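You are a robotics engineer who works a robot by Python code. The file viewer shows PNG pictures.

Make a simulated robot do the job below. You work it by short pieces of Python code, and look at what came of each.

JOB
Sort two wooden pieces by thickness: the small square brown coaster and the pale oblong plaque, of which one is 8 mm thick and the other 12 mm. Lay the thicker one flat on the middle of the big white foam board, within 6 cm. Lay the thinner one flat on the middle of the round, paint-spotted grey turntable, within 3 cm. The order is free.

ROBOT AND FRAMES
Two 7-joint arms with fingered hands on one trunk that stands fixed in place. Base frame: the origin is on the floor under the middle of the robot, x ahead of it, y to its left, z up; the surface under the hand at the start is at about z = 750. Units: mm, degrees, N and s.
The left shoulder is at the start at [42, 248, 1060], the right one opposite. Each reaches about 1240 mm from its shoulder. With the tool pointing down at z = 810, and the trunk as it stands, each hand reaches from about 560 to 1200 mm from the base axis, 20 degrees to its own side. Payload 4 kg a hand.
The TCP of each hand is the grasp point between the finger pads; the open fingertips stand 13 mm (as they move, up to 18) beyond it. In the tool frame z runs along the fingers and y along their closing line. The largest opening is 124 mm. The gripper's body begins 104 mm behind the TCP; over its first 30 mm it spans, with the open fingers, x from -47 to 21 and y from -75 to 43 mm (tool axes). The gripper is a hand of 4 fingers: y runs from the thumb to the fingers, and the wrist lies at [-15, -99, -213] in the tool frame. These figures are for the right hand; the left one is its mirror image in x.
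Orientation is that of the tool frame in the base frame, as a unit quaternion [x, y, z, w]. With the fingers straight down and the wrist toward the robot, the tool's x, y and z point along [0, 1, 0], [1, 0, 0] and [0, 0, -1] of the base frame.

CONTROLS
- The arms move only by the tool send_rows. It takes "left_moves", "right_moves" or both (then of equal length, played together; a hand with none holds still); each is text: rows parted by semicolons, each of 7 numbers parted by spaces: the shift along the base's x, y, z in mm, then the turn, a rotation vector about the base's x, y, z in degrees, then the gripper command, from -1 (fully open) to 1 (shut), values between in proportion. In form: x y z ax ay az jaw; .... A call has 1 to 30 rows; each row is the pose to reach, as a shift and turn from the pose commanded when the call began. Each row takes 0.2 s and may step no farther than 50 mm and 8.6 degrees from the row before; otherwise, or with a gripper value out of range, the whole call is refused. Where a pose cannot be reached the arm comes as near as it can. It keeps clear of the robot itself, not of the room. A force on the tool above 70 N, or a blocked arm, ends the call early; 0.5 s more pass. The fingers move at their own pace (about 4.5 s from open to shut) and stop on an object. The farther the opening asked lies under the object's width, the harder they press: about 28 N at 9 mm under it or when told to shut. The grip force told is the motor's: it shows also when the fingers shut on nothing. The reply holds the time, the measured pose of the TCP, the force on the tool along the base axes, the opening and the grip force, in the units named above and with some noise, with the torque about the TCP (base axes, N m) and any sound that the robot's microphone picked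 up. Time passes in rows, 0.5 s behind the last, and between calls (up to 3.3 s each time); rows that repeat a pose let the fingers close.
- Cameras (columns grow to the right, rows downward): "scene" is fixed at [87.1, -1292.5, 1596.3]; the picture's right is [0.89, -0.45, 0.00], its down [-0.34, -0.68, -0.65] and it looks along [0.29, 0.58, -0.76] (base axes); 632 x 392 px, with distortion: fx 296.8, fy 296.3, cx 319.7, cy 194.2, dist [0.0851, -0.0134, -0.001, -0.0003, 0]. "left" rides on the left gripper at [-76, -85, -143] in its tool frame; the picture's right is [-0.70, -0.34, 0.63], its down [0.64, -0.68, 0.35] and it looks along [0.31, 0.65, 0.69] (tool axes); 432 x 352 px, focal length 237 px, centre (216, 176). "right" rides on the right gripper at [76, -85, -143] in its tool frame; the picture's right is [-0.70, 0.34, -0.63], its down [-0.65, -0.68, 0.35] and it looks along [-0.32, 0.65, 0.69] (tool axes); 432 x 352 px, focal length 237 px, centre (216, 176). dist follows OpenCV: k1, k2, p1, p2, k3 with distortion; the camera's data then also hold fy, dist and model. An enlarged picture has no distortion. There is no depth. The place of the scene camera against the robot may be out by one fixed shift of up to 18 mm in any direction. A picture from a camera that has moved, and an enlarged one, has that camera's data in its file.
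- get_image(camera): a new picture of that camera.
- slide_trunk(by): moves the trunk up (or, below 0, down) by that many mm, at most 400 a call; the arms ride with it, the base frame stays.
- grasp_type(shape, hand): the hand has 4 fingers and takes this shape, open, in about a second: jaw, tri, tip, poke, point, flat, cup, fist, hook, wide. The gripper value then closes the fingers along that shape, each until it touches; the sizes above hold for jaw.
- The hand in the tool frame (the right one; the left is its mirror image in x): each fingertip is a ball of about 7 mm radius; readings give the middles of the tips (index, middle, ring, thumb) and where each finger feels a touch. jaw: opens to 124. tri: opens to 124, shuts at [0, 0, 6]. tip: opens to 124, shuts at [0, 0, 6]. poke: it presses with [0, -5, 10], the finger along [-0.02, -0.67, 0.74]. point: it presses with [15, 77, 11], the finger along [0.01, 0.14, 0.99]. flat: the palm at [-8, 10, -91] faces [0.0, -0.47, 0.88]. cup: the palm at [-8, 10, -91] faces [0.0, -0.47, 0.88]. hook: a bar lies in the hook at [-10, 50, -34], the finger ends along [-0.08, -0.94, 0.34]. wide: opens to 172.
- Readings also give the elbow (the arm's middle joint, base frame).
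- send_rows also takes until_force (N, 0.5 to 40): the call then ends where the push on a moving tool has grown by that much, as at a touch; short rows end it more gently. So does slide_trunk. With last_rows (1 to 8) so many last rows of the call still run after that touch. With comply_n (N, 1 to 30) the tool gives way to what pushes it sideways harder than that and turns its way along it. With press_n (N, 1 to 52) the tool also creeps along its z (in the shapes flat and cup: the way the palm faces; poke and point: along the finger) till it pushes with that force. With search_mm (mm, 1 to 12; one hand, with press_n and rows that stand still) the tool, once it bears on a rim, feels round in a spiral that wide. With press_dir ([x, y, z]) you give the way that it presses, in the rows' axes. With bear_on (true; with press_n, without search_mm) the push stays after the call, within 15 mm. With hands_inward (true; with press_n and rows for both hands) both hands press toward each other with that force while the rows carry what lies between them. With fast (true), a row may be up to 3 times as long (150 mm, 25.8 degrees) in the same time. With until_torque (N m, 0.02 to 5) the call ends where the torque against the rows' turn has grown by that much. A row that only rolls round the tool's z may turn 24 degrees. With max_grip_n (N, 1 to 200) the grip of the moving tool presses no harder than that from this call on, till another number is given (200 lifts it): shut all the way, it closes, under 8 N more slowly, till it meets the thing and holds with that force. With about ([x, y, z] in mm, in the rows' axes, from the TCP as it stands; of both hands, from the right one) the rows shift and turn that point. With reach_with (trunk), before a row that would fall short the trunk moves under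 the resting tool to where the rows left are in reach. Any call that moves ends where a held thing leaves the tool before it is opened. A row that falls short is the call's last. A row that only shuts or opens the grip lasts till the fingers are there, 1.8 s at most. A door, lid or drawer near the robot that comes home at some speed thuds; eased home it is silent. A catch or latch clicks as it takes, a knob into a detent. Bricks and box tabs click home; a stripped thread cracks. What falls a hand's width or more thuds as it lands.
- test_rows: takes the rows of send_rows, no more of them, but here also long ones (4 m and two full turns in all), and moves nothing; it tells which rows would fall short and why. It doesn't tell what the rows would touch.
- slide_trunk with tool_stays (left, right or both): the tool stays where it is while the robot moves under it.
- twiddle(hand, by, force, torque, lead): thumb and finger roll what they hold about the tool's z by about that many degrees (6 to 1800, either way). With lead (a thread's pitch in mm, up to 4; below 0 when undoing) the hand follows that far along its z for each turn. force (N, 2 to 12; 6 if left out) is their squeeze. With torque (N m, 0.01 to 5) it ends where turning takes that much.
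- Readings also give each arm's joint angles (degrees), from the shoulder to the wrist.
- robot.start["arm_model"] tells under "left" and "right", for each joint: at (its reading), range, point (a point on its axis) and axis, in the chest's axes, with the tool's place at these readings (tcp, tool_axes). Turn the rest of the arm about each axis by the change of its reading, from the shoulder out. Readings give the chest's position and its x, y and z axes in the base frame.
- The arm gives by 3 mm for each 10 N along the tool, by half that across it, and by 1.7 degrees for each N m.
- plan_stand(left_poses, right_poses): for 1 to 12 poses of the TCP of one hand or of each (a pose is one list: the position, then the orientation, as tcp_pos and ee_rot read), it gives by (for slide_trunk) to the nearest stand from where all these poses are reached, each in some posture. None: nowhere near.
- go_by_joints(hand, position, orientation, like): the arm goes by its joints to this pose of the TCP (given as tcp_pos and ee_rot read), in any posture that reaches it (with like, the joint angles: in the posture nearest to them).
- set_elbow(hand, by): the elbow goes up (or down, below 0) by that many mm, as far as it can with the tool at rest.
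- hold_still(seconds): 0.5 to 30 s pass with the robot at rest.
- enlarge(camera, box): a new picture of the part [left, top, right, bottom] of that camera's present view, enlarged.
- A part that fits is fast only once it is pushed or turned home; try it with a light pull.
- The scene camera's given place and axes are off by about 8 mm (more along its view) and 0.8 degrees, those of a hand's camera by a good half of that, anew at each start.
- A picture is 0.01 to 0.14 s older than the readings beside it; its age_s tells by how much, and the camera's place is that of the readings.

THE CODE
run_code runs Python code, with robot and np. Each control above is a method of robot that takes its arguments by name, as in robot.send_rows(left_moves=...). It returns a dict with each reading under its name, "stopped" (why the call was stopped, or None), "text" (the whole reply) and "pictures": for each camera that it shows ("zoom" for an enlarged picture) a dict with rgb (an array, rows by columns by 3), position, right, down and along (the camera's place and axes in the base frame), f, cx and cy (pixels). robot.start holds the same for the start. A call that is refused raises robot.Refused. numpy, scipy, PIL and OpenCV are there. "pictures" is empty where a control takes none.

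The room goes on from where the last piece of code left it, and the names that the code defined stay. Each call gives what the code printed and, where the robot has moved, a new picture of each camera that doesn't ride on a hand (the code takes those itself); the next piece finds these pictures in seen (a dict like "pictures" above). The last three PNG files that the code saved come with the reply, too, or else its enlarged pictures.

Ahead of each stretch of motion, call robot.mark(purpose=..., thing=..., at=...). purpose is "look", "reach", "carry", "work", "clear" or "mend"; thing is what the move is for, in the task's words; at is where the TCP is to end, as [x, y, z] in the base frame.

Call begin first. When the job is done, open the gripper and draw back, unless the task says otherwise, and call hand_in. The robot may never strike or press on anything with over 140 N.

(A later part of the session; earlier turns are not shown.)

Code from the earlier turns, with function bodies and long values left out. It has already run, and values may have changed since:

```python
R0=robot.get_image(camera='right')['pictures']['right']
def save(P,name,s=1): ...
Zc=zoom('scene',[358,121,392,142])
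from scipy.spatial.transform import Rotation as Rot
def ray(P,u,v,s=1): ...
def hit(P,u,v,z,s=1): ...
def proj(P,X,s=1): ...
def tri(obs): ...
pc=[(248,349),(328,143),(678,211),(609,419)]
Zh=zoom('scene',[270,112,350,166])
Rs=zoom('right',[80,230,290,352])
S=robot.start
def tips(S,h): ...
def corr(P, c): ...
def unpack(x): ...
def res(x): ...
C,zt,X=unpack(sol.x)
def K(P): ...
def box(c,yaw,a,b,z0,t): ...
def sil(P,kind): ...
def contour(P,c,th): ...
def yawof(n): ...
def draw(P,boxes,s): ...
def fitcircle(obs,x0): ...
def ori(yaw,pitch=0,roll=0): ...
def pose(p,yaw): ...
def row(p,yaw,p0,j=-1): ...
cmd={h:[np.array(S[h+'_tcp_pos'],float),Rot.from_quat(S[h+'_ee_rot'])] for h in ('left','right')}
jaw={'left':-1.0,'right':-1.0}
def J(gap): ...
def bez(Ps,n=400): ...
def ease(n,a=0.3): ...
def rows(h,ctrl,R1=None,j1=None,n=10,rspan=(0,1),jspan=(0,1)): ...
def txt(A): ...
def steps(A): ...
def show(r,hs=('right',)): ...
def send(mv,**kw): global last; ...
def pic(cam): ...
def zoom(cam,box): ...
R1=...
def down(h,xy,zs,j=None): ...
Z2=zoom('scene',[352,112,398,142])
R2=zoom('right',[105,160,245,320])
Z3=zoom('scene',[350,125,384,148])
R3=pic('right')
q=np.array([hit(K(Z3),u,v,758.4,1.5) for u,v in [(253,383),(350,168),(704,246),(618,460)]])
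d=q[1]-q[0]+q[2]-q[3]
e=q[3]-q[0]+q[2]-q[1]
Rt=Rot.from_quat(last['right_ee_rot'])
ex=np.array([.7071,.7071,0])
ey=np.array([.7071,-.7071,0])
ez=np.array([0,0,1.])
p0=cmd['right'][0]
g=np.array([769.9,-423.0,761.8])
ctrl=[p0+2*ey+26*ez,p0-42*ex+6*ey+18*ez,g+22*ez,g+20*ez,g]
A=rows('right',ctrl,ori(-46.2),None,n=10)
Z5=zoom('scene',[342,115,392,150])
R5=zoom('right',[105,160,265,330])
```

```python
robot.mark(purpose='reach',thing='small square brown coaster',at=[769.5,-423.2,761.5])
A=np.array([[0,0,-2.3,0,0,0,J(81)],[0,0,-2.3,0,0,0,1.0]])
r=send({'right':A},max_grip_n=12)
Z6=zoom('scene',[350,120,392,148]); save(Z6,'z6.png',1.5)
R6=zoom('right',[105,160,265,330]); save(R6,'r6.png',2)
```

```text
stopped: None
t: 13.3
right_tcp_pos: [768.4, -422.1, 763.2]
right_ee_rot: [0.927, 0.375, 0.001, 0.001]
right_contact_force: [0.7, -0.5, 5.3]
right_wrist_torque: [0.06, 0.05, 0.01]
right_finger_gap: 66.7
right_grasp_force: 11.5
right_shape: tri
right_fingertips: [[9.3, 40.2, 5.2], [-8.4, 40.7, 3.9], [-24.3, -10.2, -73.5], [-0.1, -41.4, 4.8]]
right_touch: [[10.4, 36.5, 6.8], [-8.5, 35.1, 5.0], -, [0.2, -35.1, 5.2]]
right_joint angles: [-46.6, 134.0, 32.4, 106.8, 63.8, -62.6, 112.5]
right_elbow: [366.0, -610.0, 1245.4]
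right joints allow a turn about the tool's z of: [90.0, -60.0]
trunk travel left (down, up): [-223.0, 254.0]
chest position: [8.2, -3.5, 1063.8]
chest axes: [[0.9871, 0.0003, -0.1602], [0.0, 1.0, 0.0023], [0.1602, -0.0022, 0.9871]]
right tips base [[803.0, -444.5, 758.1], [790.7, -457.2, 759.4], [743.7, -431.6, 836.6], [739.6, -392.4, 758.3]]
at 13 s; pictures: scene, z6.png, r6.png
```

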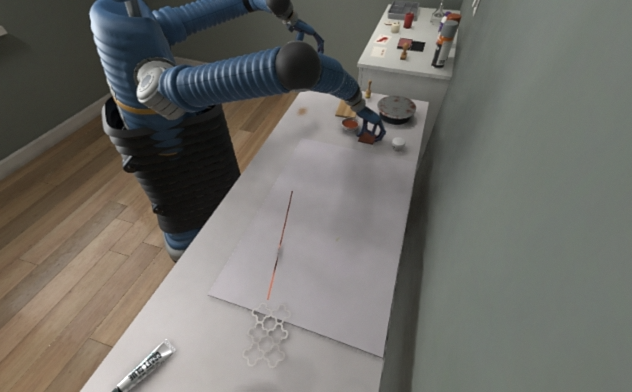

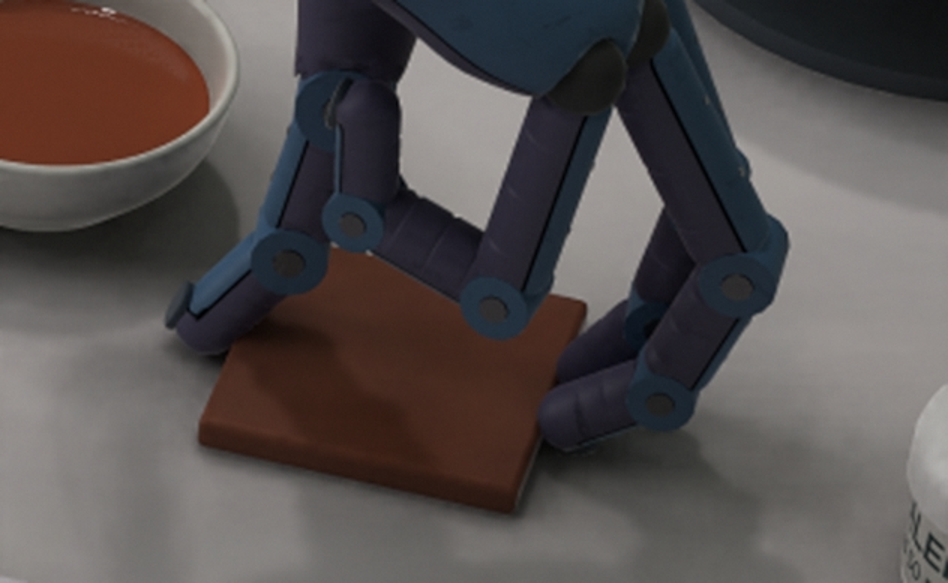

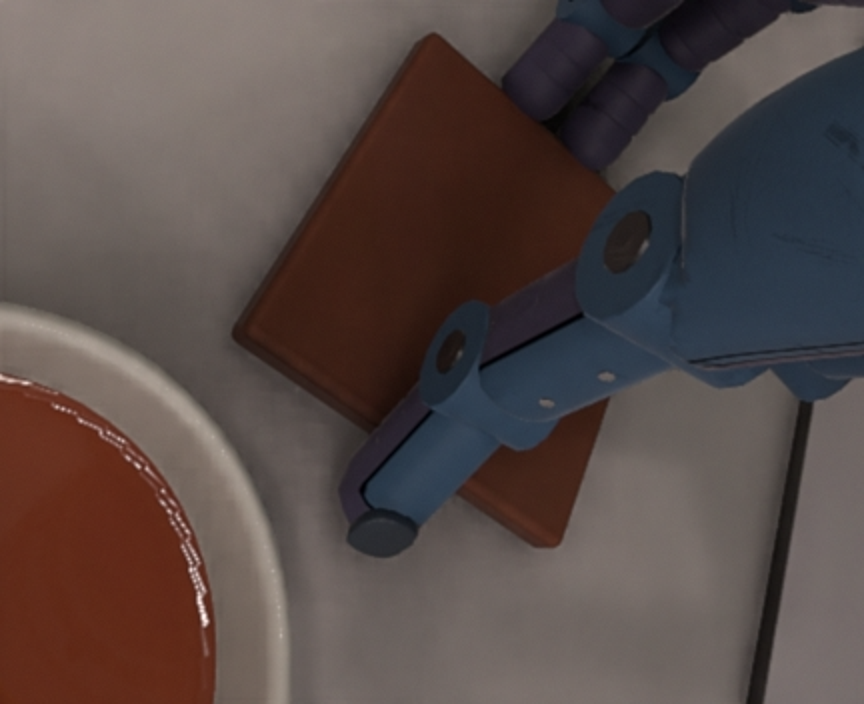

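```python
p0=cmd['right'][0]; print(p0)
g=np.array([982.3,-332.7,826.0])
ctrl=[p0+110*ez,p0+[40,17,115],g+[-10,-4,55],g]
A=rows('right',ctrl,ori(-40),None,n=15)
for a in A: print(p0+a[:3],'%.0f'%np.linalg.norm((p0+a[:3]-g)[:2]))
t=robot.test_rows(right_moves=txt(A)); print(steps(A),t['text'])
if 'every row' in t['text']:
    robot.mark(purpose='carry',thing='small square brown coaster',at=[982,-333,816])
    r=send({'right':A})
    Z7=zoom('scene',[370,84,432,128]); save(Z7,'z7.png',1.5)
    R7=pic('right'); save(R7,'r7.png',2)
    L7=zoom('left',[255,0,375,98]); save(L7,'l7.png',2)
```

```text
[ 769.9 -423.   759.5]
[ 769.9 -423.   764.2] 231
[ 770.4 -422.8  777.5] 230
[ 772.6 -421.8  797.7] 228
[ 779.6 -418.9  821.4] 220
[ 794.5 -412.5  842.3] 204
[ 815.6 -403.5  855.8] 181
[ 839.2 -393.5  863. ] 155
[ 863.6 -383.1  866.2] 129
[ 888.1 -372.7  866.6] 102
[ 912.6 -362.2  864.5] 76
[ 936.7 -352.   859.8] 50
[ 958.4 -342.8  851.9] 26
[ 974.1 -336.1  841. ] 9
[ 981.1 -333.2  830.3] 1
[ 982.3 -332.7  826. ] 0
(np.float64(26.679867415293348), np.float64(0.528578858064773)) every row is in reach
right fingertips at the last pose, as now bent (base frame): [[1018.0, -351.0, 821.0], [1007.0, -364.0, 821.0], [958.0, -344.0, 899.0], [949.0, -305.0, 821.0]]
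stopped: stopped in row 5 (right hand): the held thing left the tool; the commanded pose is now the measured one
t: 14.5
right_tcp_pos: [778.8, -418.0, 823.1]
right_ee_rot: [0.924, 0.383, -0.001, -0.002]
right_contact_force: [-0.1, 0.5, -1.3]
right_wrist_torque: [0.01, -0.02, -0.02]
right_finger_gap: 36.9
right_grasp_force: 0.0
right_shape: tri
right_fingertips: [[9.7, 27.8, 4.3], [-8.8, 28.4, 5.4], [-23.4, -10.4, -66.8], [0.9, -23.6, 6.9]]
right_joint angles: [-41.9, 134.0, 33.5, 106.1, 69.1, -63.9, 106.4]
right_elbow: [353.2, -609.4, 1269.5]
right joints allow a turn about the tool's z of: [100.0, -240.0]
trunk travel left (down, up): [-223.0, 254.0]
chest position: [8.3, -3.3, 1063.8]
chest axes: [[0.9871, 0.0003, -0.1603], [0.0, 1.0, 0.0021], [0.1603, -0.0021, 0.9871]]
stopped in row 5 (right hand): the held thing left the tool; the commanded pose is now the measured one
right tips base [[805.3, -430.8, 818.7], [792.7, -444.3, 817.6], [755.1, -427.4, 890.0], [762.7, -400.7, 816.3]]
at 15 s; pictures: scene, z7.png, r7.png, l7.png
```

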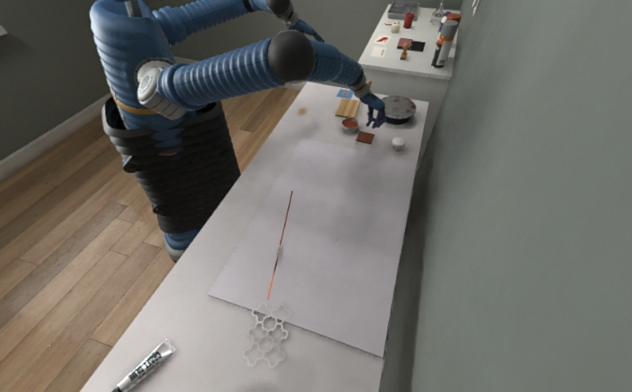

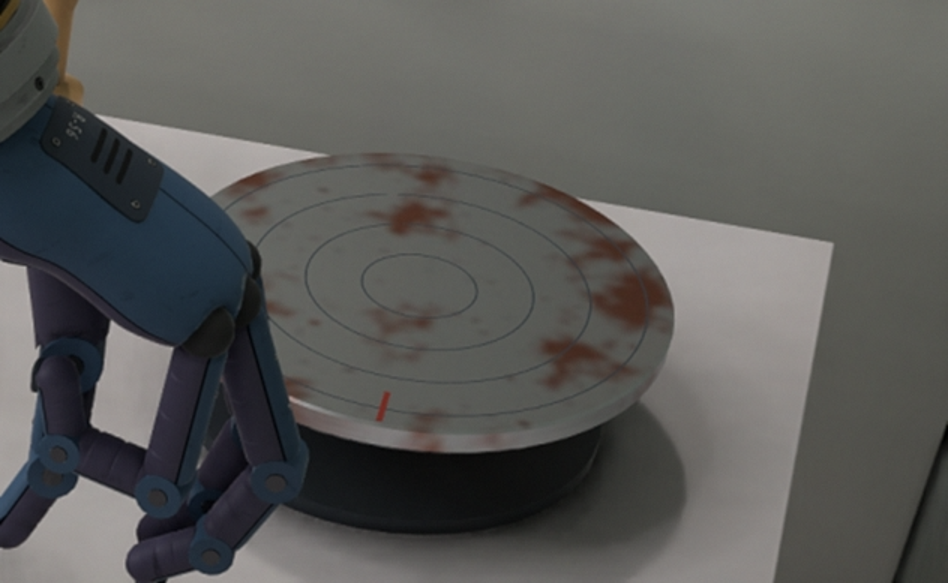

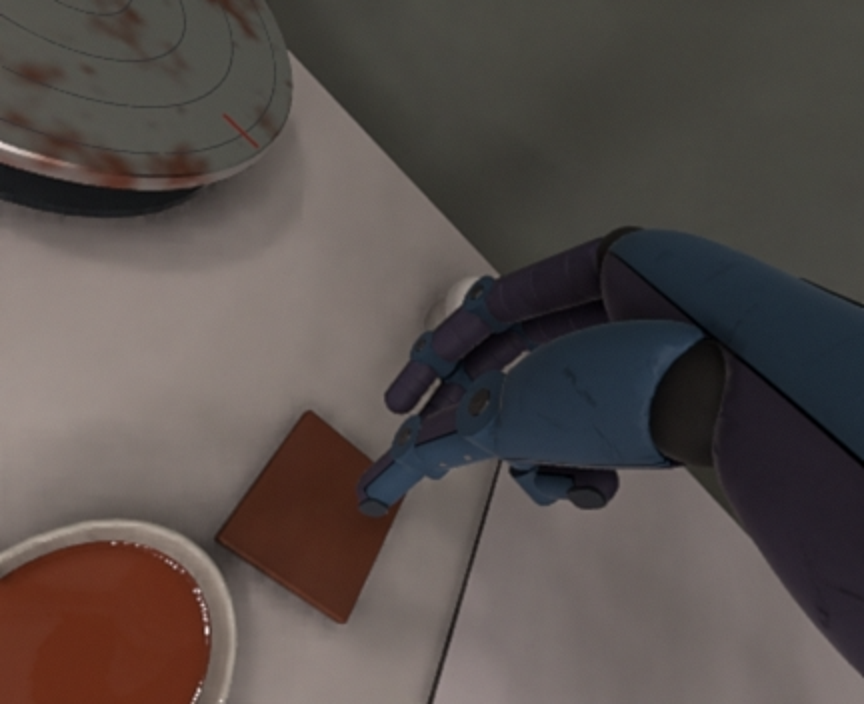

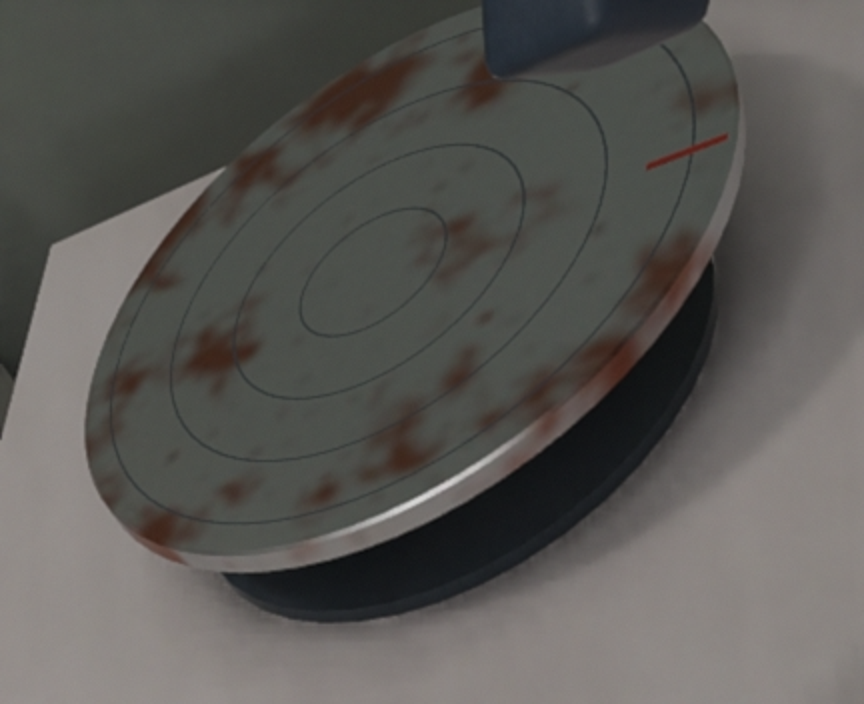

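```python
Z8=zoom('scene',[348,124,384,148]); save(Z8,'z8.png',1.5)
R8=pic('right'); save(R8,'r8.png',2)
Z8h=zoom('scene',[352,98,402,132]); save(Z8h,'z8h.png',1.5)
# hand camera in the tool frame
Rs0=Rot.from_quat(S['right_ee_rot'])
def T(P):
    Q=dict(P); Q['position']=np.array([76.,-85,-143])
    for k in ('right','down','along'): Q[k]=Rs0.inv().apply(R0[k])
    return corr(Q,C['right'])
print(Rs0.inv().apply(R0['position']-S['right_tcp_pos']))
def hitx(P,u,v,x,s):
    Q=T(P); d=ray(Q,u,v,s); return Q['position']+d*(x-Q['position'][0])/d[0]
for nm,P,ip,mp,nail,tip in [('124',R0,(348,598),(452,520),(305,678),(-68.5,.9)),('86',R1,(370,517),(458,455),(333,608),(-51,3.7)),('86b',R5,(427,405),(616,277),(357,598),(-51,3.7)),('67 held',R6,(451,352),(627,241),(382,532),(-41.4,4.8)),('37',R7,(404,437),(479,402),(374,508),(-23.6,6.9))]:
    for xs in [(8,10),(10,12)]:
        a=hitx(P,*ip,xs[0],2); b=hitx(P,*mp,xs[1],2); n=hitx(P,*nail,0,2)
        print(nm,a,b,n,'slant %.1f'%np.degrees(np.arctan2(a[1]-tip[0],tip[1]-a[2])))
for P,uv in [(Z2,(655,103)),(Z5,(645,142)),(Z6,(590,82))]: print(ray(K(P),*uv,1.5)*1400)
print(robot.get_image(camera='right')['text'])
```

```text
[  74.6  -85.  -142.5]
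124 [  8.  -56.8 -18.2] [ 10.  -39.  -53.8] [  0.  -75.    0.9] slant 31.4
124 [ 10.  -57.7 -21.9] [ 12.  -40.5 -56.5] [  0.  -75.    0.9] slant 25.4
86 [  8.  -32.4 -10.2] [ 10. -19. -47.] [  0.  -56.5   2.8] slant 53.3
86 [ 10.  -34.  -14.1] [ 12. -21. -50.] [  0.  -56.5   2.8] slant 43.7
86b [  8.  -31.8  -8.5] [ 10.  -18.7 -47.4] [  0.  -56.8   1.9] slant 57.5
86b [ 10.  -33.4 -12.5] [ 12.  -20.8 -50.3] [  0.  -56.8   1.9] slant 47.3
67 held [  8.  -22.6  -8.4] [ 10.  -12.7 -47. ] [  0.  -47.2   3.3] slant 54.9
67 held [ 10.  -24.5 -12.4] [ 12.  -14.9 -49.9] [  0.  -47.2   3.3] slant 44.5
37 [ 8.  -1.  -8.4] [ 10.   -0.2 -48. ] [  0.  -22.6   5.7] slant 55.9
37 [ 10.   -3.5 -12.4] [ 12.   -2.8 -50.9] [  0.  -22.6   5.7] slant 46.1
[ 762.7  881.8 -775.1]
[ 732.5  884.8 -800.3]
[ 729.6  885.7 -802. ]
taken
at 16 s; pictures: z8.png, r8.png, z8h.png
```

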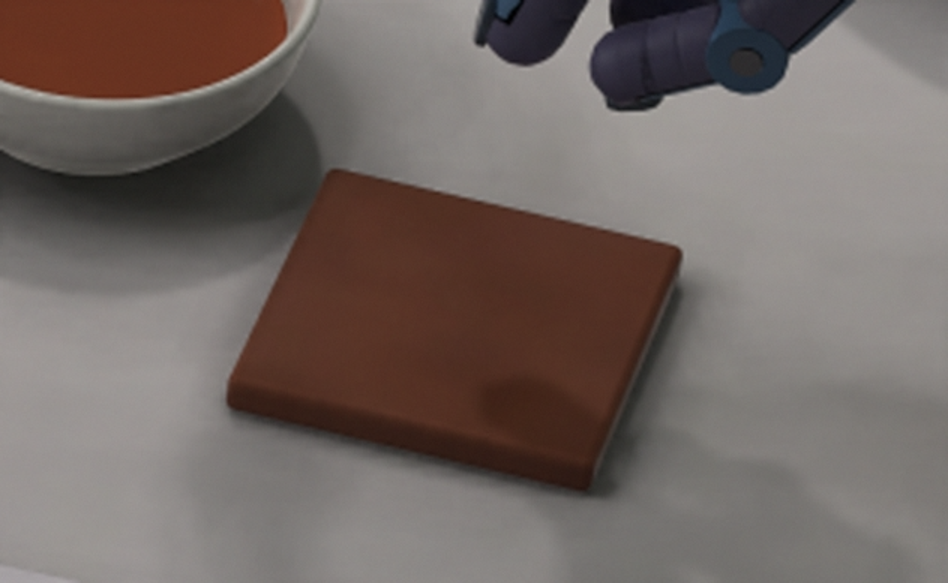

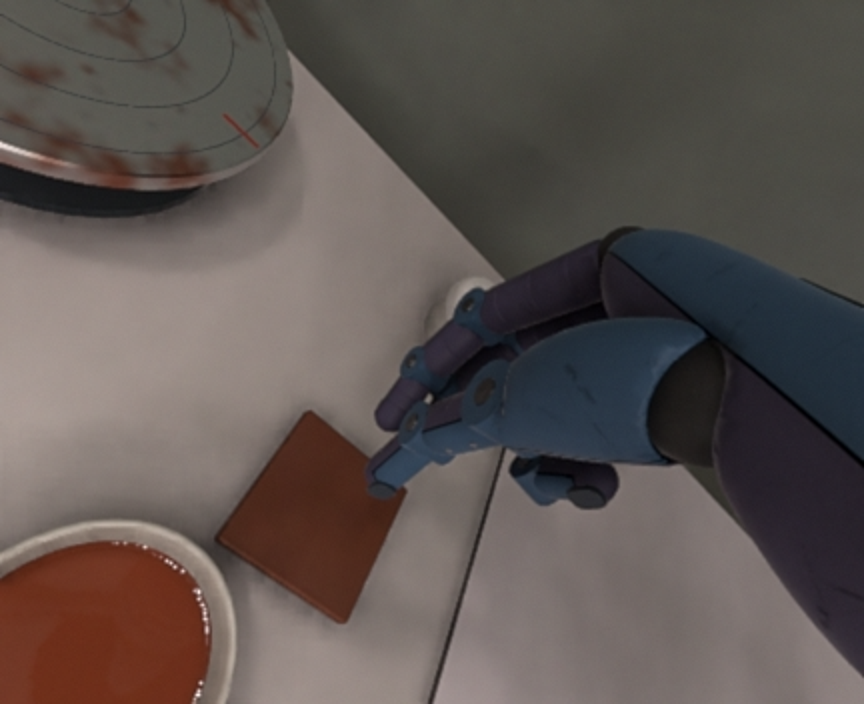

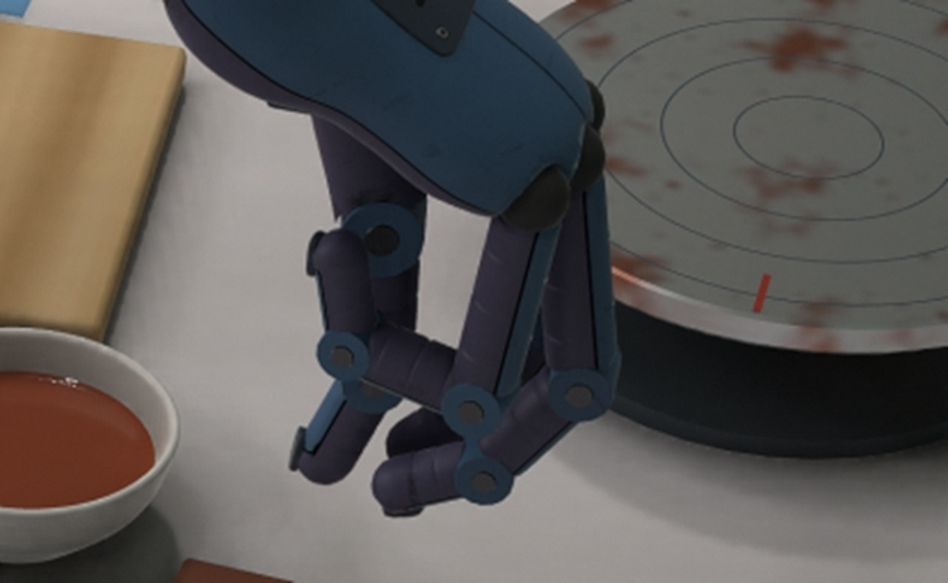

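```python
def shifted(P,d):
    Q=K(P); Q['position']=Q['position']+d; return Q
def joint(Ps,uvs,ss,Ph,uvh,yaw,w):
    xt=ori(yaw).apply([1,0,0])
    return tri([(shifted(Ps,w*xt),*uvs,ss),(shifted(Ph,-w*xt),*uvh,2)])
for nm,tcp,yaw,Ps,ip_s,mp_s,tip_s,nail_s,Ph,ip_h,mp_h,tip_h,nail_h in [
 ('124',S['right_tcp_pos'],0,Zh,(252,438),(293,324),(218,499),(195,502),Rs,(384,487),(600,326),(314,596),(298,650)),
 ('86 touch',[822.3,-399.1,761.2],-45,Z2,(328,274),(394,139),(251,329),(224,312),R2,(471,432),(671,295),(392,597),(395,636)),
 ('86',[769,-423.5,763.9],-46.2,Z5,(362,280),(417,166),(296,327),(274,311),R5,(427,405),(616,277),(352,560),(357,598)),
 ('67',[768.4,-422.1,763.2],-46.2,Z6,(288,262),None,(207,323),(179,304),R6,(451,352),(627,241),(381,494),(382,532))]:
    Ri=ori(yaw).inv()
    ip,e1=joint(Ps,ip_s,1.5,Ph,ip_h,yaw,8.5); tp,e2=joint(Ps,tip_s,1.5,Ph,tip_h,yaw,0); nl,e3=joint(Ps,nail_s,1.5,Ph,nail_h,yaw,0)
    a=Ri.apply(ip-tcp); b=Ri.apply(tp-tcp)
    print(nm,'ip',a,'tip',b,'tipz %.1f'%tp[2],'nail',Ri.apply(nl-tcp),e1[0].round(1),e2[0].round(1),'slant %.1f len %.1f'%(np.degrees(np.arctan2(a[1]-b[1],b[2]-a[2])),np.linalg.norm(a-b)))
q=np.array([hit(K(Z8),u,v,758.4,1.5) for u,v in [(228,379),(329,168),(682,248),(592,460)]])
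print(q,q.mean(0))
d=q[1]-q[0]+q[2]-q[3]; e=q[3]-q[0]+q[2]-q[1]; print(np.degrees(np.arctan2(d[1],d[0])),np.degrees(np.arctan2(e[1],e[0])))
for a,b in zip([(228,379),(329,168),(682,248),(592,460)],[(345,622),(217,539),(309,410),(406,490)]): print(tri([(K(Z8),*a,1.5),(K(R8),*b,2)]))
for a,b in zip([(200,418),(586,302)],[(557,545),(434,33)]): print(tri([(K(Z6),*a,1.5),(K(R6),*b,2)]))
```

```text
124 ip [  1.4 -57.7 -23.9] tip [ -0.7 -68.3   1.9] tipz 915.1 nail [ -0.7 -75.2   0.1] 0.8 0.5 slant 22.4 len 28.0
86 touch ip [  3.7 -34.8 -19.1] tip [  0.8 -51.6   4.3] tipz 756.9 nail [ -0.2 -57.4   0.1] 0.4 0.2 slant 35.5 len 29.0
86 ip [  4.8 -34.6 -18.1] tip [  1.8 -51.4   5.8] tipz 758.1 nail [  0.6 -57.    1.1] 0.1 0.4 slant 35.1 len 29.3
67 ip [  3.5 -25.6 -16.9] tip [  0.5 -41.4   7.1] tipz 756.1 nail [ -0.4 -47.4   2.9] 0.9 0.2 slant 33.2 len 28.9
[[ 713.8 -414.6  758.4]
 [ 764.  -368.6  758.4]
 [ 810.8 -419.1  758.4]
 [ 761.4 -464.2  758.4]] [ 762.5 -416.6  758.4]
42.49821457060564 -46.69036654775466
(array([ 715.7, -414.5,  757.6]), array([1.5, 1.5]))
(array([ 765.5, -368.1,  757.6]), array([1., 1.]))
(array([ 812.1, -418.3,  757.6]), array([0.7, 0.7]))
(array([ 762.5, -464. ,  758. ]), array([0.7, 0.7]))
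(array([ 720.9, -421.2,  757.9]), array([0.7, 0.7]))
(array([ 816.5, -424.1,  757.9]), array([0.1, 0.1]))
at 16 s; pictures: none, as the robot has not moved
```

```python
def axes(yaw):
    a=np.radians(yaw); return np.array([-np.sin(a),np.cos(a),0]),np.array([np.cos(a),np.sin(a),0])
ex,ey=axes(-47.1)
g=np.array([764.0,-416.2,762.0])-1.5*ex
p0=cmd['right'][0]; jaw['right']=1.0
A=rows('right',[g+[0,0,55],g+[0,0,40],g+[0,0,16]],ori(-47.1),None,n=14)
A[:,6]=J(83)
tail=np.array([np.r_[g+[0,0,dz]-p0,A[-1,3:]] for dz in (13,9,5,2,0.6,0)])
# keep the descent flowing
zz=np.r_[A[:,2],tail[:,2]]; A=np.vstack([A,tail]); n=len(A)
A[:,2]=(g[2]-p0[2])*np.interp(np.arange(1,n+1),[0,2,15,17,18,19,20],[0,0.05,0.76,0.91,0.965,0.99,1])
print(A); t=robot.test_rows(right_moves=txt(A)); print(t['text'])
robot.mark(purpose='mend',thing='small square brown coaster',at=g.tolist())
r=send({'right':A})
Z9=zoom('scene',[346,118,388,146]); save(Z9,'z9.png',1.5)
R9=zoom('right',[105,160,265,330]); save(R9,'r9.png',2)
```

```text
[[ -0.8   0.   -1.5  -0.   -0.   -0.   -0.3]
 [ -3.1   0.2  -3.1  -0.   -0.   -0.1  -0.3]
 [ -6.2   0.3  -6.4  -0.   -0.   -0.3  -0.3]
 [ -9.5   0.5  -9.7  -0.   -0.   -0.5  -0.3]
 [-12.    0.6 -13.1  -0.1  -0.1  -0.7  -0.3]
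 [-13.6   0.7 -16.4  -0.1  -0.1  -0.9  -0.3]
 [-14.7   0.7 -19.7  -0.1  -0.1  -1.1  -0.3]
 [-15.3   0.8 -23.1  -0.1  -0.1  -1.3  -0.3]
 [-15.7   0.8 -26.4  -0.1  -0.1  -1.5  -0.3]
 [-15.8   0.8 -29.8  -0.1  -0.1  -1.6  -0.3]
 [-15.9   0.8 -33.1  -0.1  -0.2  -1.8  -0.3]
 [-15.9   0.8 -36.4  -0.2  -0.2  -2.   -0.3]
 [-15.9   0.8 -39.8  -0.2  -0.2  -2.1  -0.3]
 [-15.9   0.8 -43.1  -0.2  -0.2  -2.1  -0.3]
 [-15.9   0.8 -46.4  -0.2  -0.2  -2.1  -0.3]
 [-15.9   0.8 -51.   -0.2  -0.2  -2.1  -0.3]
 [-15.9   0.8 -55.6  -0.2  -0.2  -2.1  -0.3]
 [-15.9   0.8 -59.   -0.2  -0.2  -2.1  -0.3]
 [-15.9   0.8 -60.5  -0.2  -0.2  -2.1  -0.3]
 [-15.9   0.8 -61.1  -0.2  -0.2  -2.1  -0.3]]
every row is in reach
right fingertips at the last pose, as now bent (base frame): [[777.0, -418.0, 757.0], [764.0, -431.0, 757.0], [739.0, -426.0, 829.0], [757.0, -410.0, 756.0]]
stopped: None
t: 19.9
right_tcp_pos: [763.0, -418.0, 763.3]
right_ee_rot: [0.93, 0.368, 0.002, 0.0]
right_contact_force: [0.8, 0.9, 2.5]
right_wrist_torque: [-0.08, -0.06, -0.02]
right_finger_gap: 83.7
right_grasp_force: 0.1
right_shape: tri
right_fingertips: [[9.2, 48.7, 4.7], [-7.4, 48.5, 5.3], [-23.4, -10.4, -66.8], [0.2, -50.1, 4.4]]
right_touch: [[12.6, 49.0, 12.8], [-12.2, 46.2, 13.0], -, -]
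right_joint angles: [-46.2, 134.3, 32.2, 107.7, 63.9, -63.2, 114.1]
right_elbow: [366.8, -604.6, 1248.7]
right joints allow a turn about the tool's z of: [90.0, -60.0]
trunk travel left (down, up): [-223.0, 254.0]
chest position: [8.4, -3.5, 1063.8]
chest axes: [[0.9871, 0.0004, -0.1604], [0.0, 1.0, 0.0023], [0.1604, -0.0022, 0.9871]]
right tips base [[803.0, -447.2, 758.7], [790.8, -458.4, 758.0], [738.6, -426.5, 830.0], [728.9, -381.3, 758.8]]
at 20 s; pictures: scene, z9.png, r9.png
```

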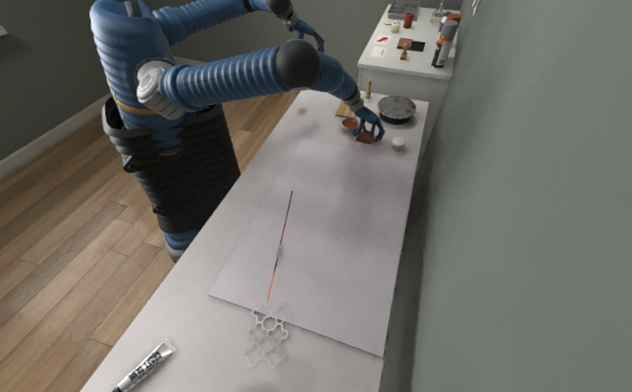

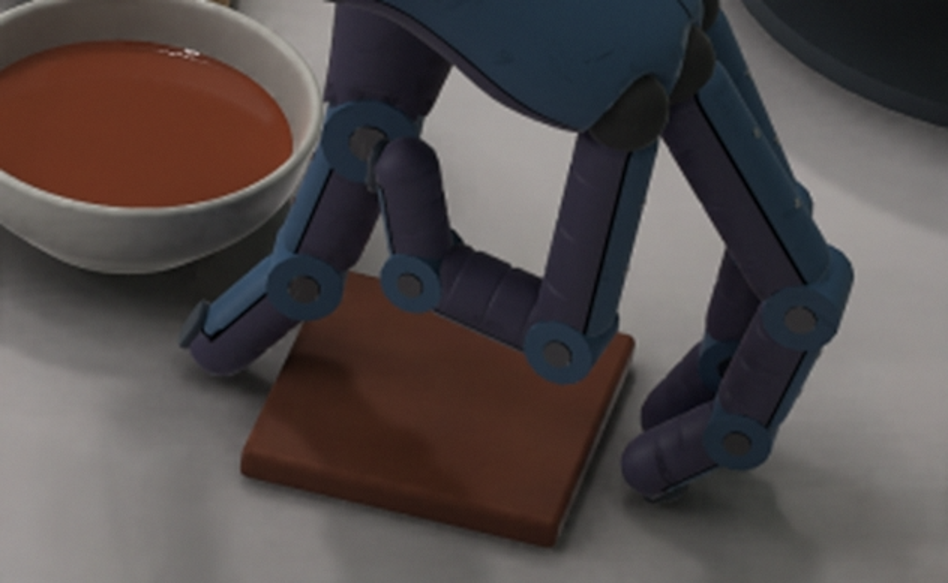

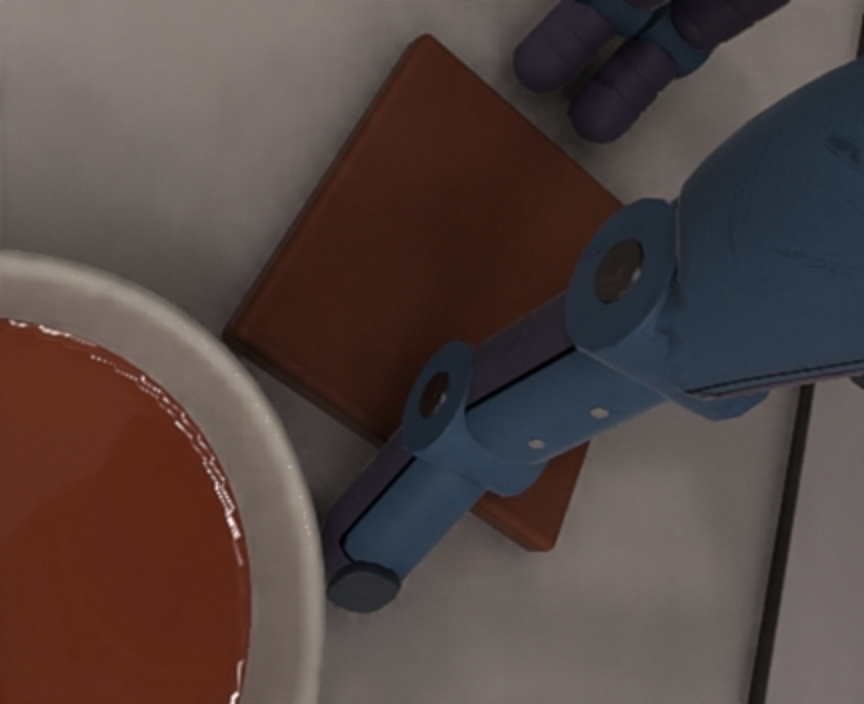

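```python
robot.mark(purpose='mend',thing='small square brown coaster',at=[763,-417.5,763])
A=np.array([[0,0,0.5,0,0,0,J(80)],[0,0,0.5,0,0,0,1.0]])
r=send({'right':A},max_grip_n=2.5)
R10=zoom('right',[105,160,265,330]); save(R10,'r10.png',2)
Z10=zoom('scene',[346,118,388,146]); save(Z10,'z10.png',1.5)
```

```text
stopped: None
t: 20.6
right_tcp_pos: [762.9, -416.3, 762.3]
right_ee_rot: [0.93, 0.368, 0.003, 0.0]
right_contact_force: [-0.5, -0.8, 3.3]
right_wrist_torque: [-0.07, -0.06, -0.01]
right_finger_gap: 82.6
right_grasp_force: 2.6
right_shape: tri
right_fingertips: [[7.8, 47.1, 4.6], [-8.6, 46.7, 4.5], [-24.2, -9.8, -72.5], [-0.1, -47.6, 4.9]]
right_touch: [[13.1, 48.0, 12.6], [-13.5, 45.7, 13.0], -, -]
right_joint angles: [-46.2, 134.3, 32.2, 107.8, 63.7, -63.3, 114.3]
right_elbow: [370.4, -606.2, 1250.0]
right joints allow a turn about the tool's z of: [90.0, -60.0]
trunk travel left (down, up): [-223.0, 254.0]
chest position: [8.4, -3.6, 1063.8]
chest axes: [[0.987, 0.0004, -0.1604], [0.0, 1.0, 0.0023], [0.1604, -0.0023, 0.987]]
right tips base [[800.8, -445.3, 757.8], [788.6, -456.2, 757.9], [738.1, -425.9, 834.6], [730.3, -381.6, 757.3]]
at 21 s; pictures: scene, r10.png, z10.png
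```

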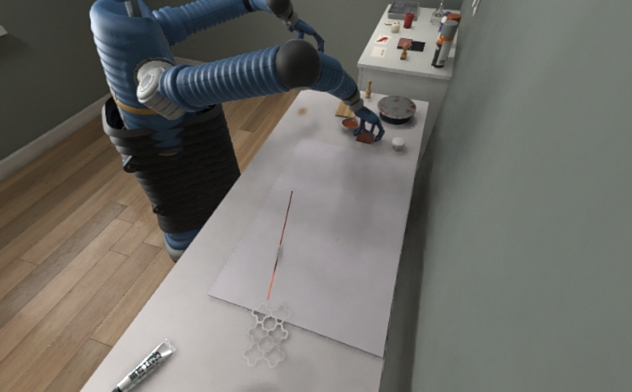

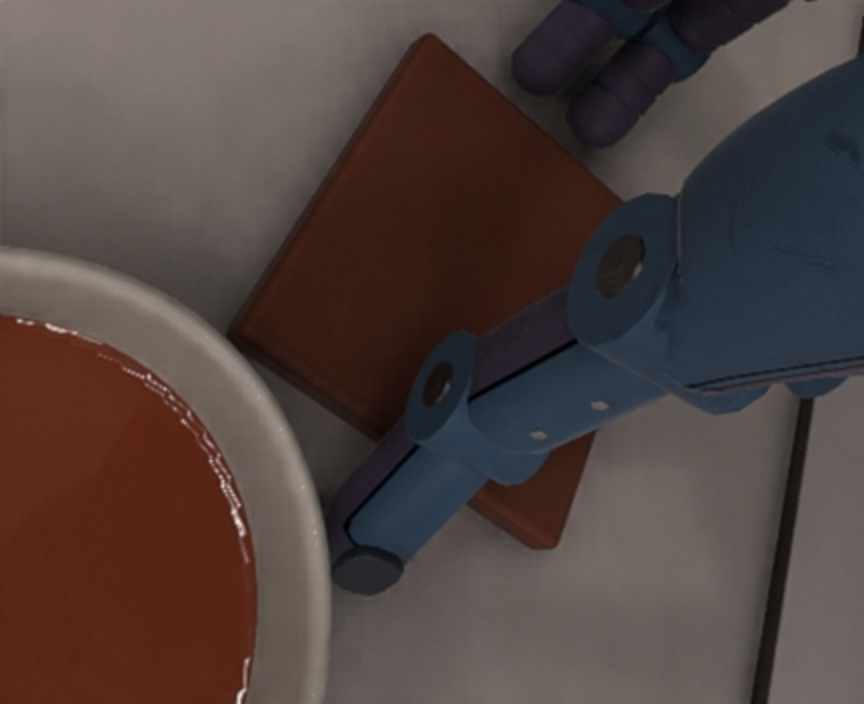

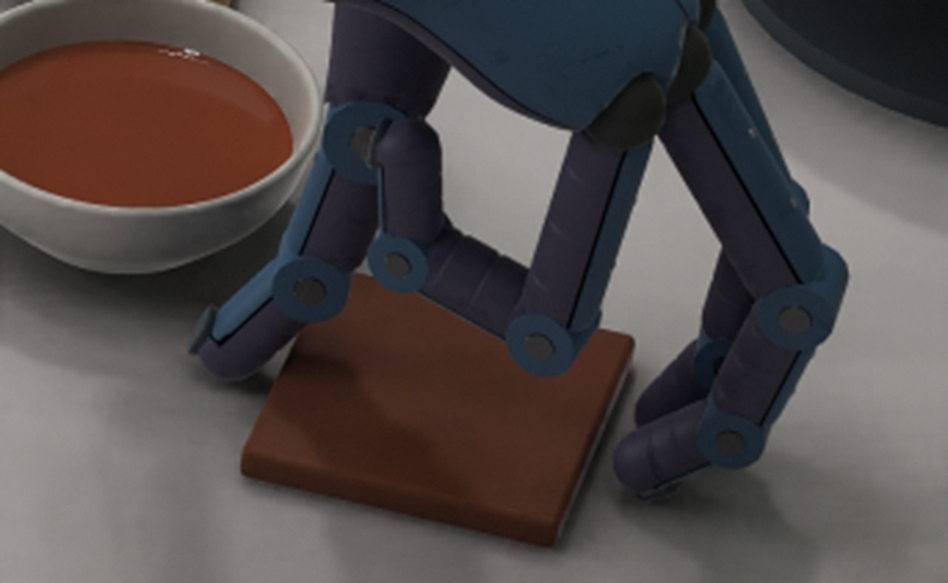

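```python
R11=zoom('right',[105,160,265,330]); save(R11,'r11.png',2)
rr=robot.get_image(camera='right'); print({k:v for k,v in rr.items() if k!='pictures'})
```

```text
{'stopped': None, 'text': 'taken', 'taken': ''}
at 21 s; pictures: r11.png
```

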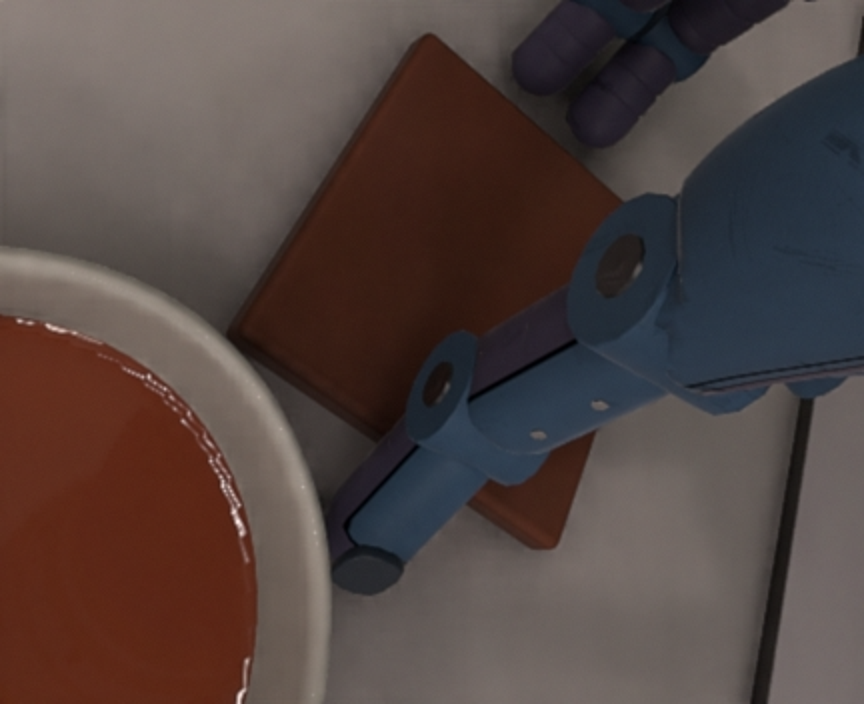

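```python
A=np.array([[0,0,0.8,0,0,0,1.0],[0,0,1.5,0,0,0,1.0],[0,0,1.5,0,0,0,1.0],[0,0,1.5,0,0,0,1.0]])
r=send({'right':A},max_grip_n=2.5)
R12=zoom('right',[105,160,265,330]); save(R12,'r12.png',2)
Z12=zoom('scene',[346,118,388,146]); save(Z12,'z12.png',1.5)
```

```text
stopped: stopped in row 4 (right hand): the held thing left the tool; the commanded pose is now the measured one
t: 21.7
right_tcp_pos: [764.1, -417.9, 763.7]
right_ee_rot: [0.93, 0.368, 0.002, -0.002]
right_contact_force: [-0.2, 0.2, 0.5]
right_mean force: [-0.26, -0.31, 0.2]
right_wrist_torque: [0.02, 0.0, 0.01]
right_finger_gap: 73.1
right_grasp_force: 0.1
right_shape: tri
right_fingertips: [[9.7, 41.9, 4.8], [-9.2, 41.8, 5.4], [-24.2, -10.2, -66.6], [-0.4, -45.5, 5.3]]
right_joint angles: [-46.1, 134.2, 32.2, 107.7, 64.1, -63.3, 114.0]
right_elbow: [370.4, -608.7, 1251.0]
right joints allow a turn about the tool's z of: [90.0, -60.0]
trunk travel left (down, up): [-223.0, 254.0]
chest position: [8.6, -3.7, 1063.8]
chest axes: [[0.987, 0.0004, -0.1607], [0.0, 1.0, 0.0024], [0.1607, -0.0024, 0.987]]
stopped in row 4 (right hand): the held thing left the tool; the commanded pose is now the measured one
right tips base [[799.9, -441.8, 758.9], [786.0, -454.6, 758.2], [739.3, -427.4, 830.2], [732.7, -385.0, 758.5]]
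at 22 s; pictures: scene, r12.png, z12.png
```

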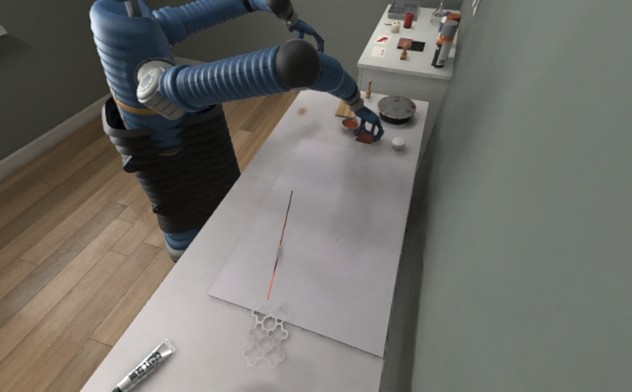

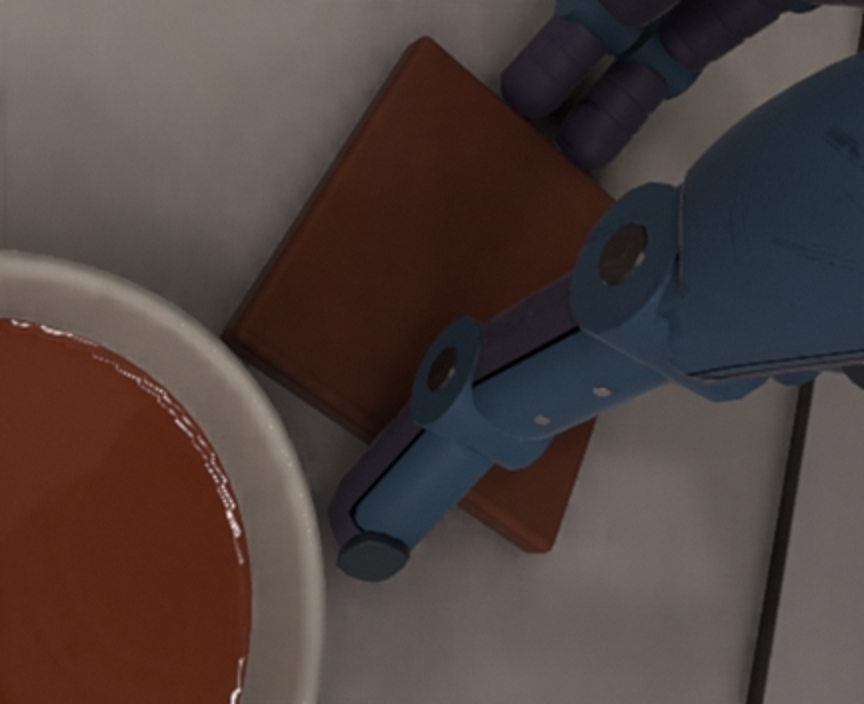

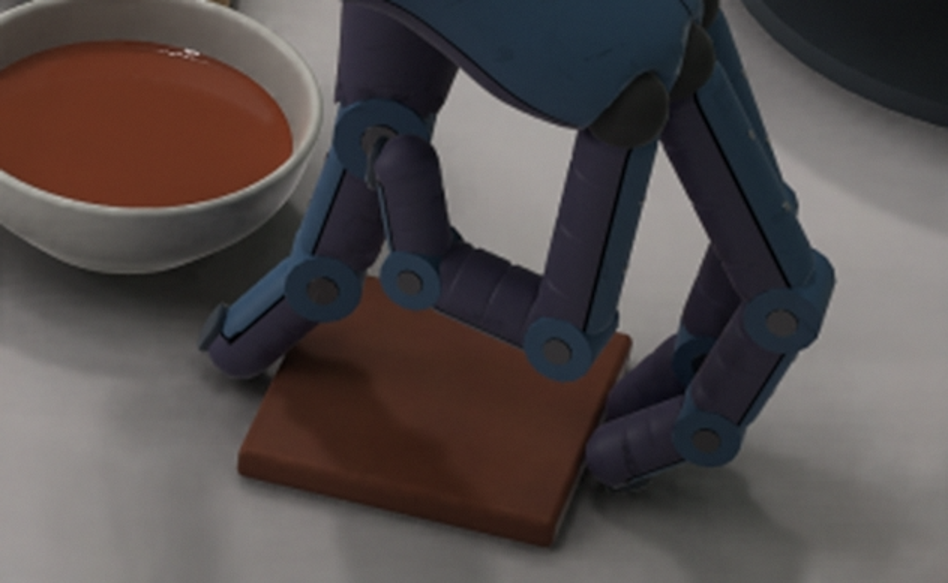

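```python
A=np.array([[0,0,0,0,0,0,1.0]])
r=send({'right':A},max_grip_n=2.5)
R13=zoom('right',[105,160,265,330]); save(R13,'r13.png',2)
Z13=zoom('scene',[346,118,388,146]); save(Z13,'z13.png',1.5)
```

```text
stopped: None
t: 22.5
right_tcp_pos: [764.1, -417.9, 763.9]
right_ee_rot: [0.93, 0.368, 0.002, -0.002]
right_contact_force: [0.2, 0.4, 1.1]
right_mean force: [0.21, 0.11, 0.44]
right_wrist_torque: [0.01, -0.01, 0.0]
right_finger_gap: 68.0
right_grasp_force: 1.9
right_shape: tri
right_fingertips: [[7.9, 39.4, 3.8], [-8.6, 39.7, 4.8], [-23.9, -10.7, -70.8], [-0.1, -44.6, 5.0]]
right_touch: [[7.6, 34.6, 5.5], [-7.4, 34.7, 4.8], -, [-0.1, -36.5, 6.0]]
right_joint angles: [-46.1, 134.2, 32.2, 107.7, 64.1, -63.2, 114.0]
right_elbow: [367.4, -604.7, 1252.7]
right joints allow a turn about the tool's z of: [90.0, -60.0]
trunk travel left (down, up): [-223.0, 254.0]
chest position: [8.5, -3.7, 1063.8]
chest axes: [[0.987, 0.0004, -0.1606], [0.0, 1.0, 0.0024], [0.1606, -0.0024, 0.987]]
right tips base [[796.8, -441.2, 760.1], [785.0, -452.7, 759.0], [739.2, -426.8, 834.6], [733.5, -385.4, 759.0]]
at 23 s; pictures: scene, r13.png, z13.png
```

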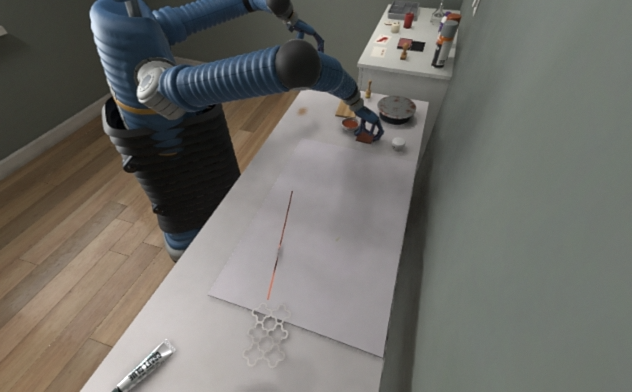

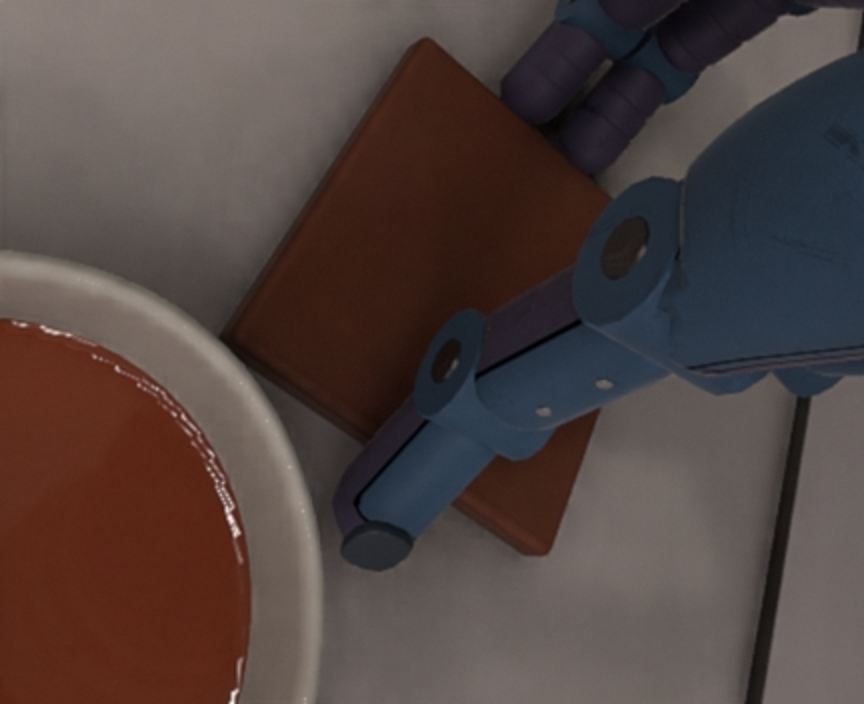

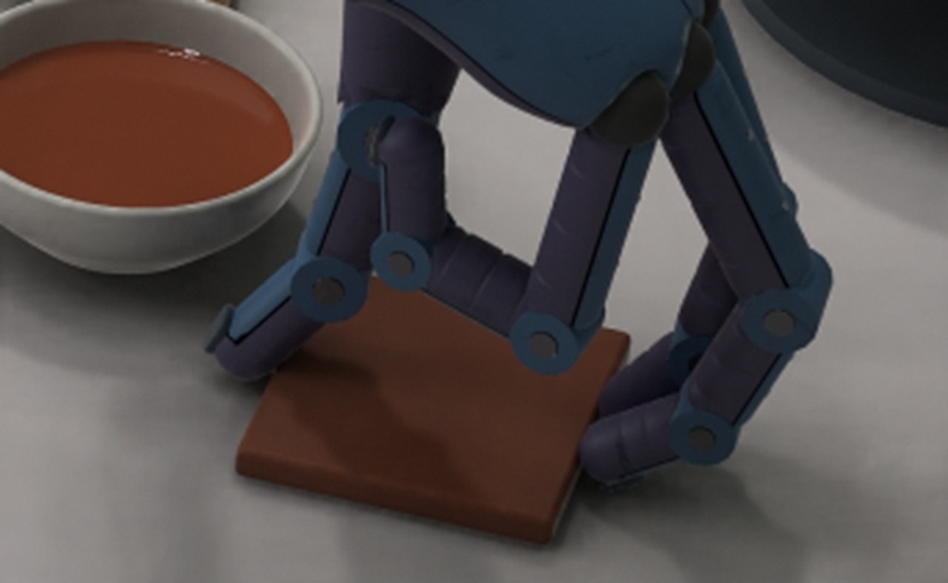

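```python
def edges(P):
    s=sil(P,0); out=[]
    for (v0,v1,u0,u1,sg) in [(135,155,100,165,1),(238,262,262,310,-1)]:
        xs=[]
        for v in range(v0,v1):
            seg=s[v,u0:u1]; lo,hi=np.percentile(seg,8),np.percentile(seg,92)
            f=np.clip((seg-lo)/(hi-lo),0,1); f=np.clip((f-0.25)/0.5,0,1).sum()
            xs.append(u1-f if sg>0 else u0+f)
        out.append(np.mean(xs))
    return np.array(out)
e0=edges(R13); print(e0,edges(R12),edges(R9))
for p in ([36,-28,6],[-34,-28,6]): print(proj(T(R13),p),proj(T(R13),np.array(p)+[0,0,1])-proj(T(R13),p),proj(T(R13),np.array(p)+[0,-1,0])-proj(T(R13),p))
robot.mark(purpose='carry',thing='small square brown coaster',at=[982,-333,817])
A=np.array([[0,0,z,0,0,0,1.0] for z in (2,6,10)])
r=send({'right':A})
R14=zoom('right',[105,160,265,330]); e1=edges(R14); print(e1-e0)
save(R14,'r14.png',2)
Z14=zoom('scene',[346,118,388,146]); save(Z14,'z14.png',1.5)
```

```text
[127.7 283.6] [127.8 283.8] [127.6 283.3]
[126.3 148.3] [-1.3  0.6] [-1.7  2.7]
[283.3 258.4] [-1.8  0.1] [-0.9  2.8]
stopped: stopped in row 3 (right hand): the held thing left the tool; the commanded pose is now the measured one
t: 23.7
right_tcp_pos: [764.0, -417.0, 773.2]
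right_ee_rot: [0.93, 0.368, 0.002, -0.001]
right_contact_force: [0.0, 0.6, 0.6]
right_wrist_torque: [-0.01, -0.01, 0.0]
right_finger_gap: 60.4
right_grasp_force: 0.1
right_shape: tri
right_fingertips: [[7.8, 36.5, 4.9], [-9.3, 36.4, 3.9], [-23.9, -10.4, -68.4], [-0.1, -39.5, 6.6]]
right_joint angles: [-45.2, 134.0, 32.3, 107.9, 64.8, -63.6, 113.3]
right_elbow: [363.5, -606.1, 1254.4]
right joints allow a turn about the tool's z of: [90.0, -60.0]
trunk travel left (down, up): [-223.0, 254.0]
chest position: [8.6, -3.7, 1063.8]
chest axes: [[0.987, 0.0004, -0.1607], [0.0, 1.0, 0.0025], [0.1607, -0.0024, 0.987]]
stopped in row 3 (right hand): the held thing left the tool; the commanded pose is now the measured one
right tips base [[794.7, -438.3, 768.3], [782.1, -449.9, 769.2], [739.3, -426.0, 841.5], [736.9, -388.2, 766.6]]
[ -7.4 -14.9]
at 24 s; pictures: scene, r14.png, z14.png
```

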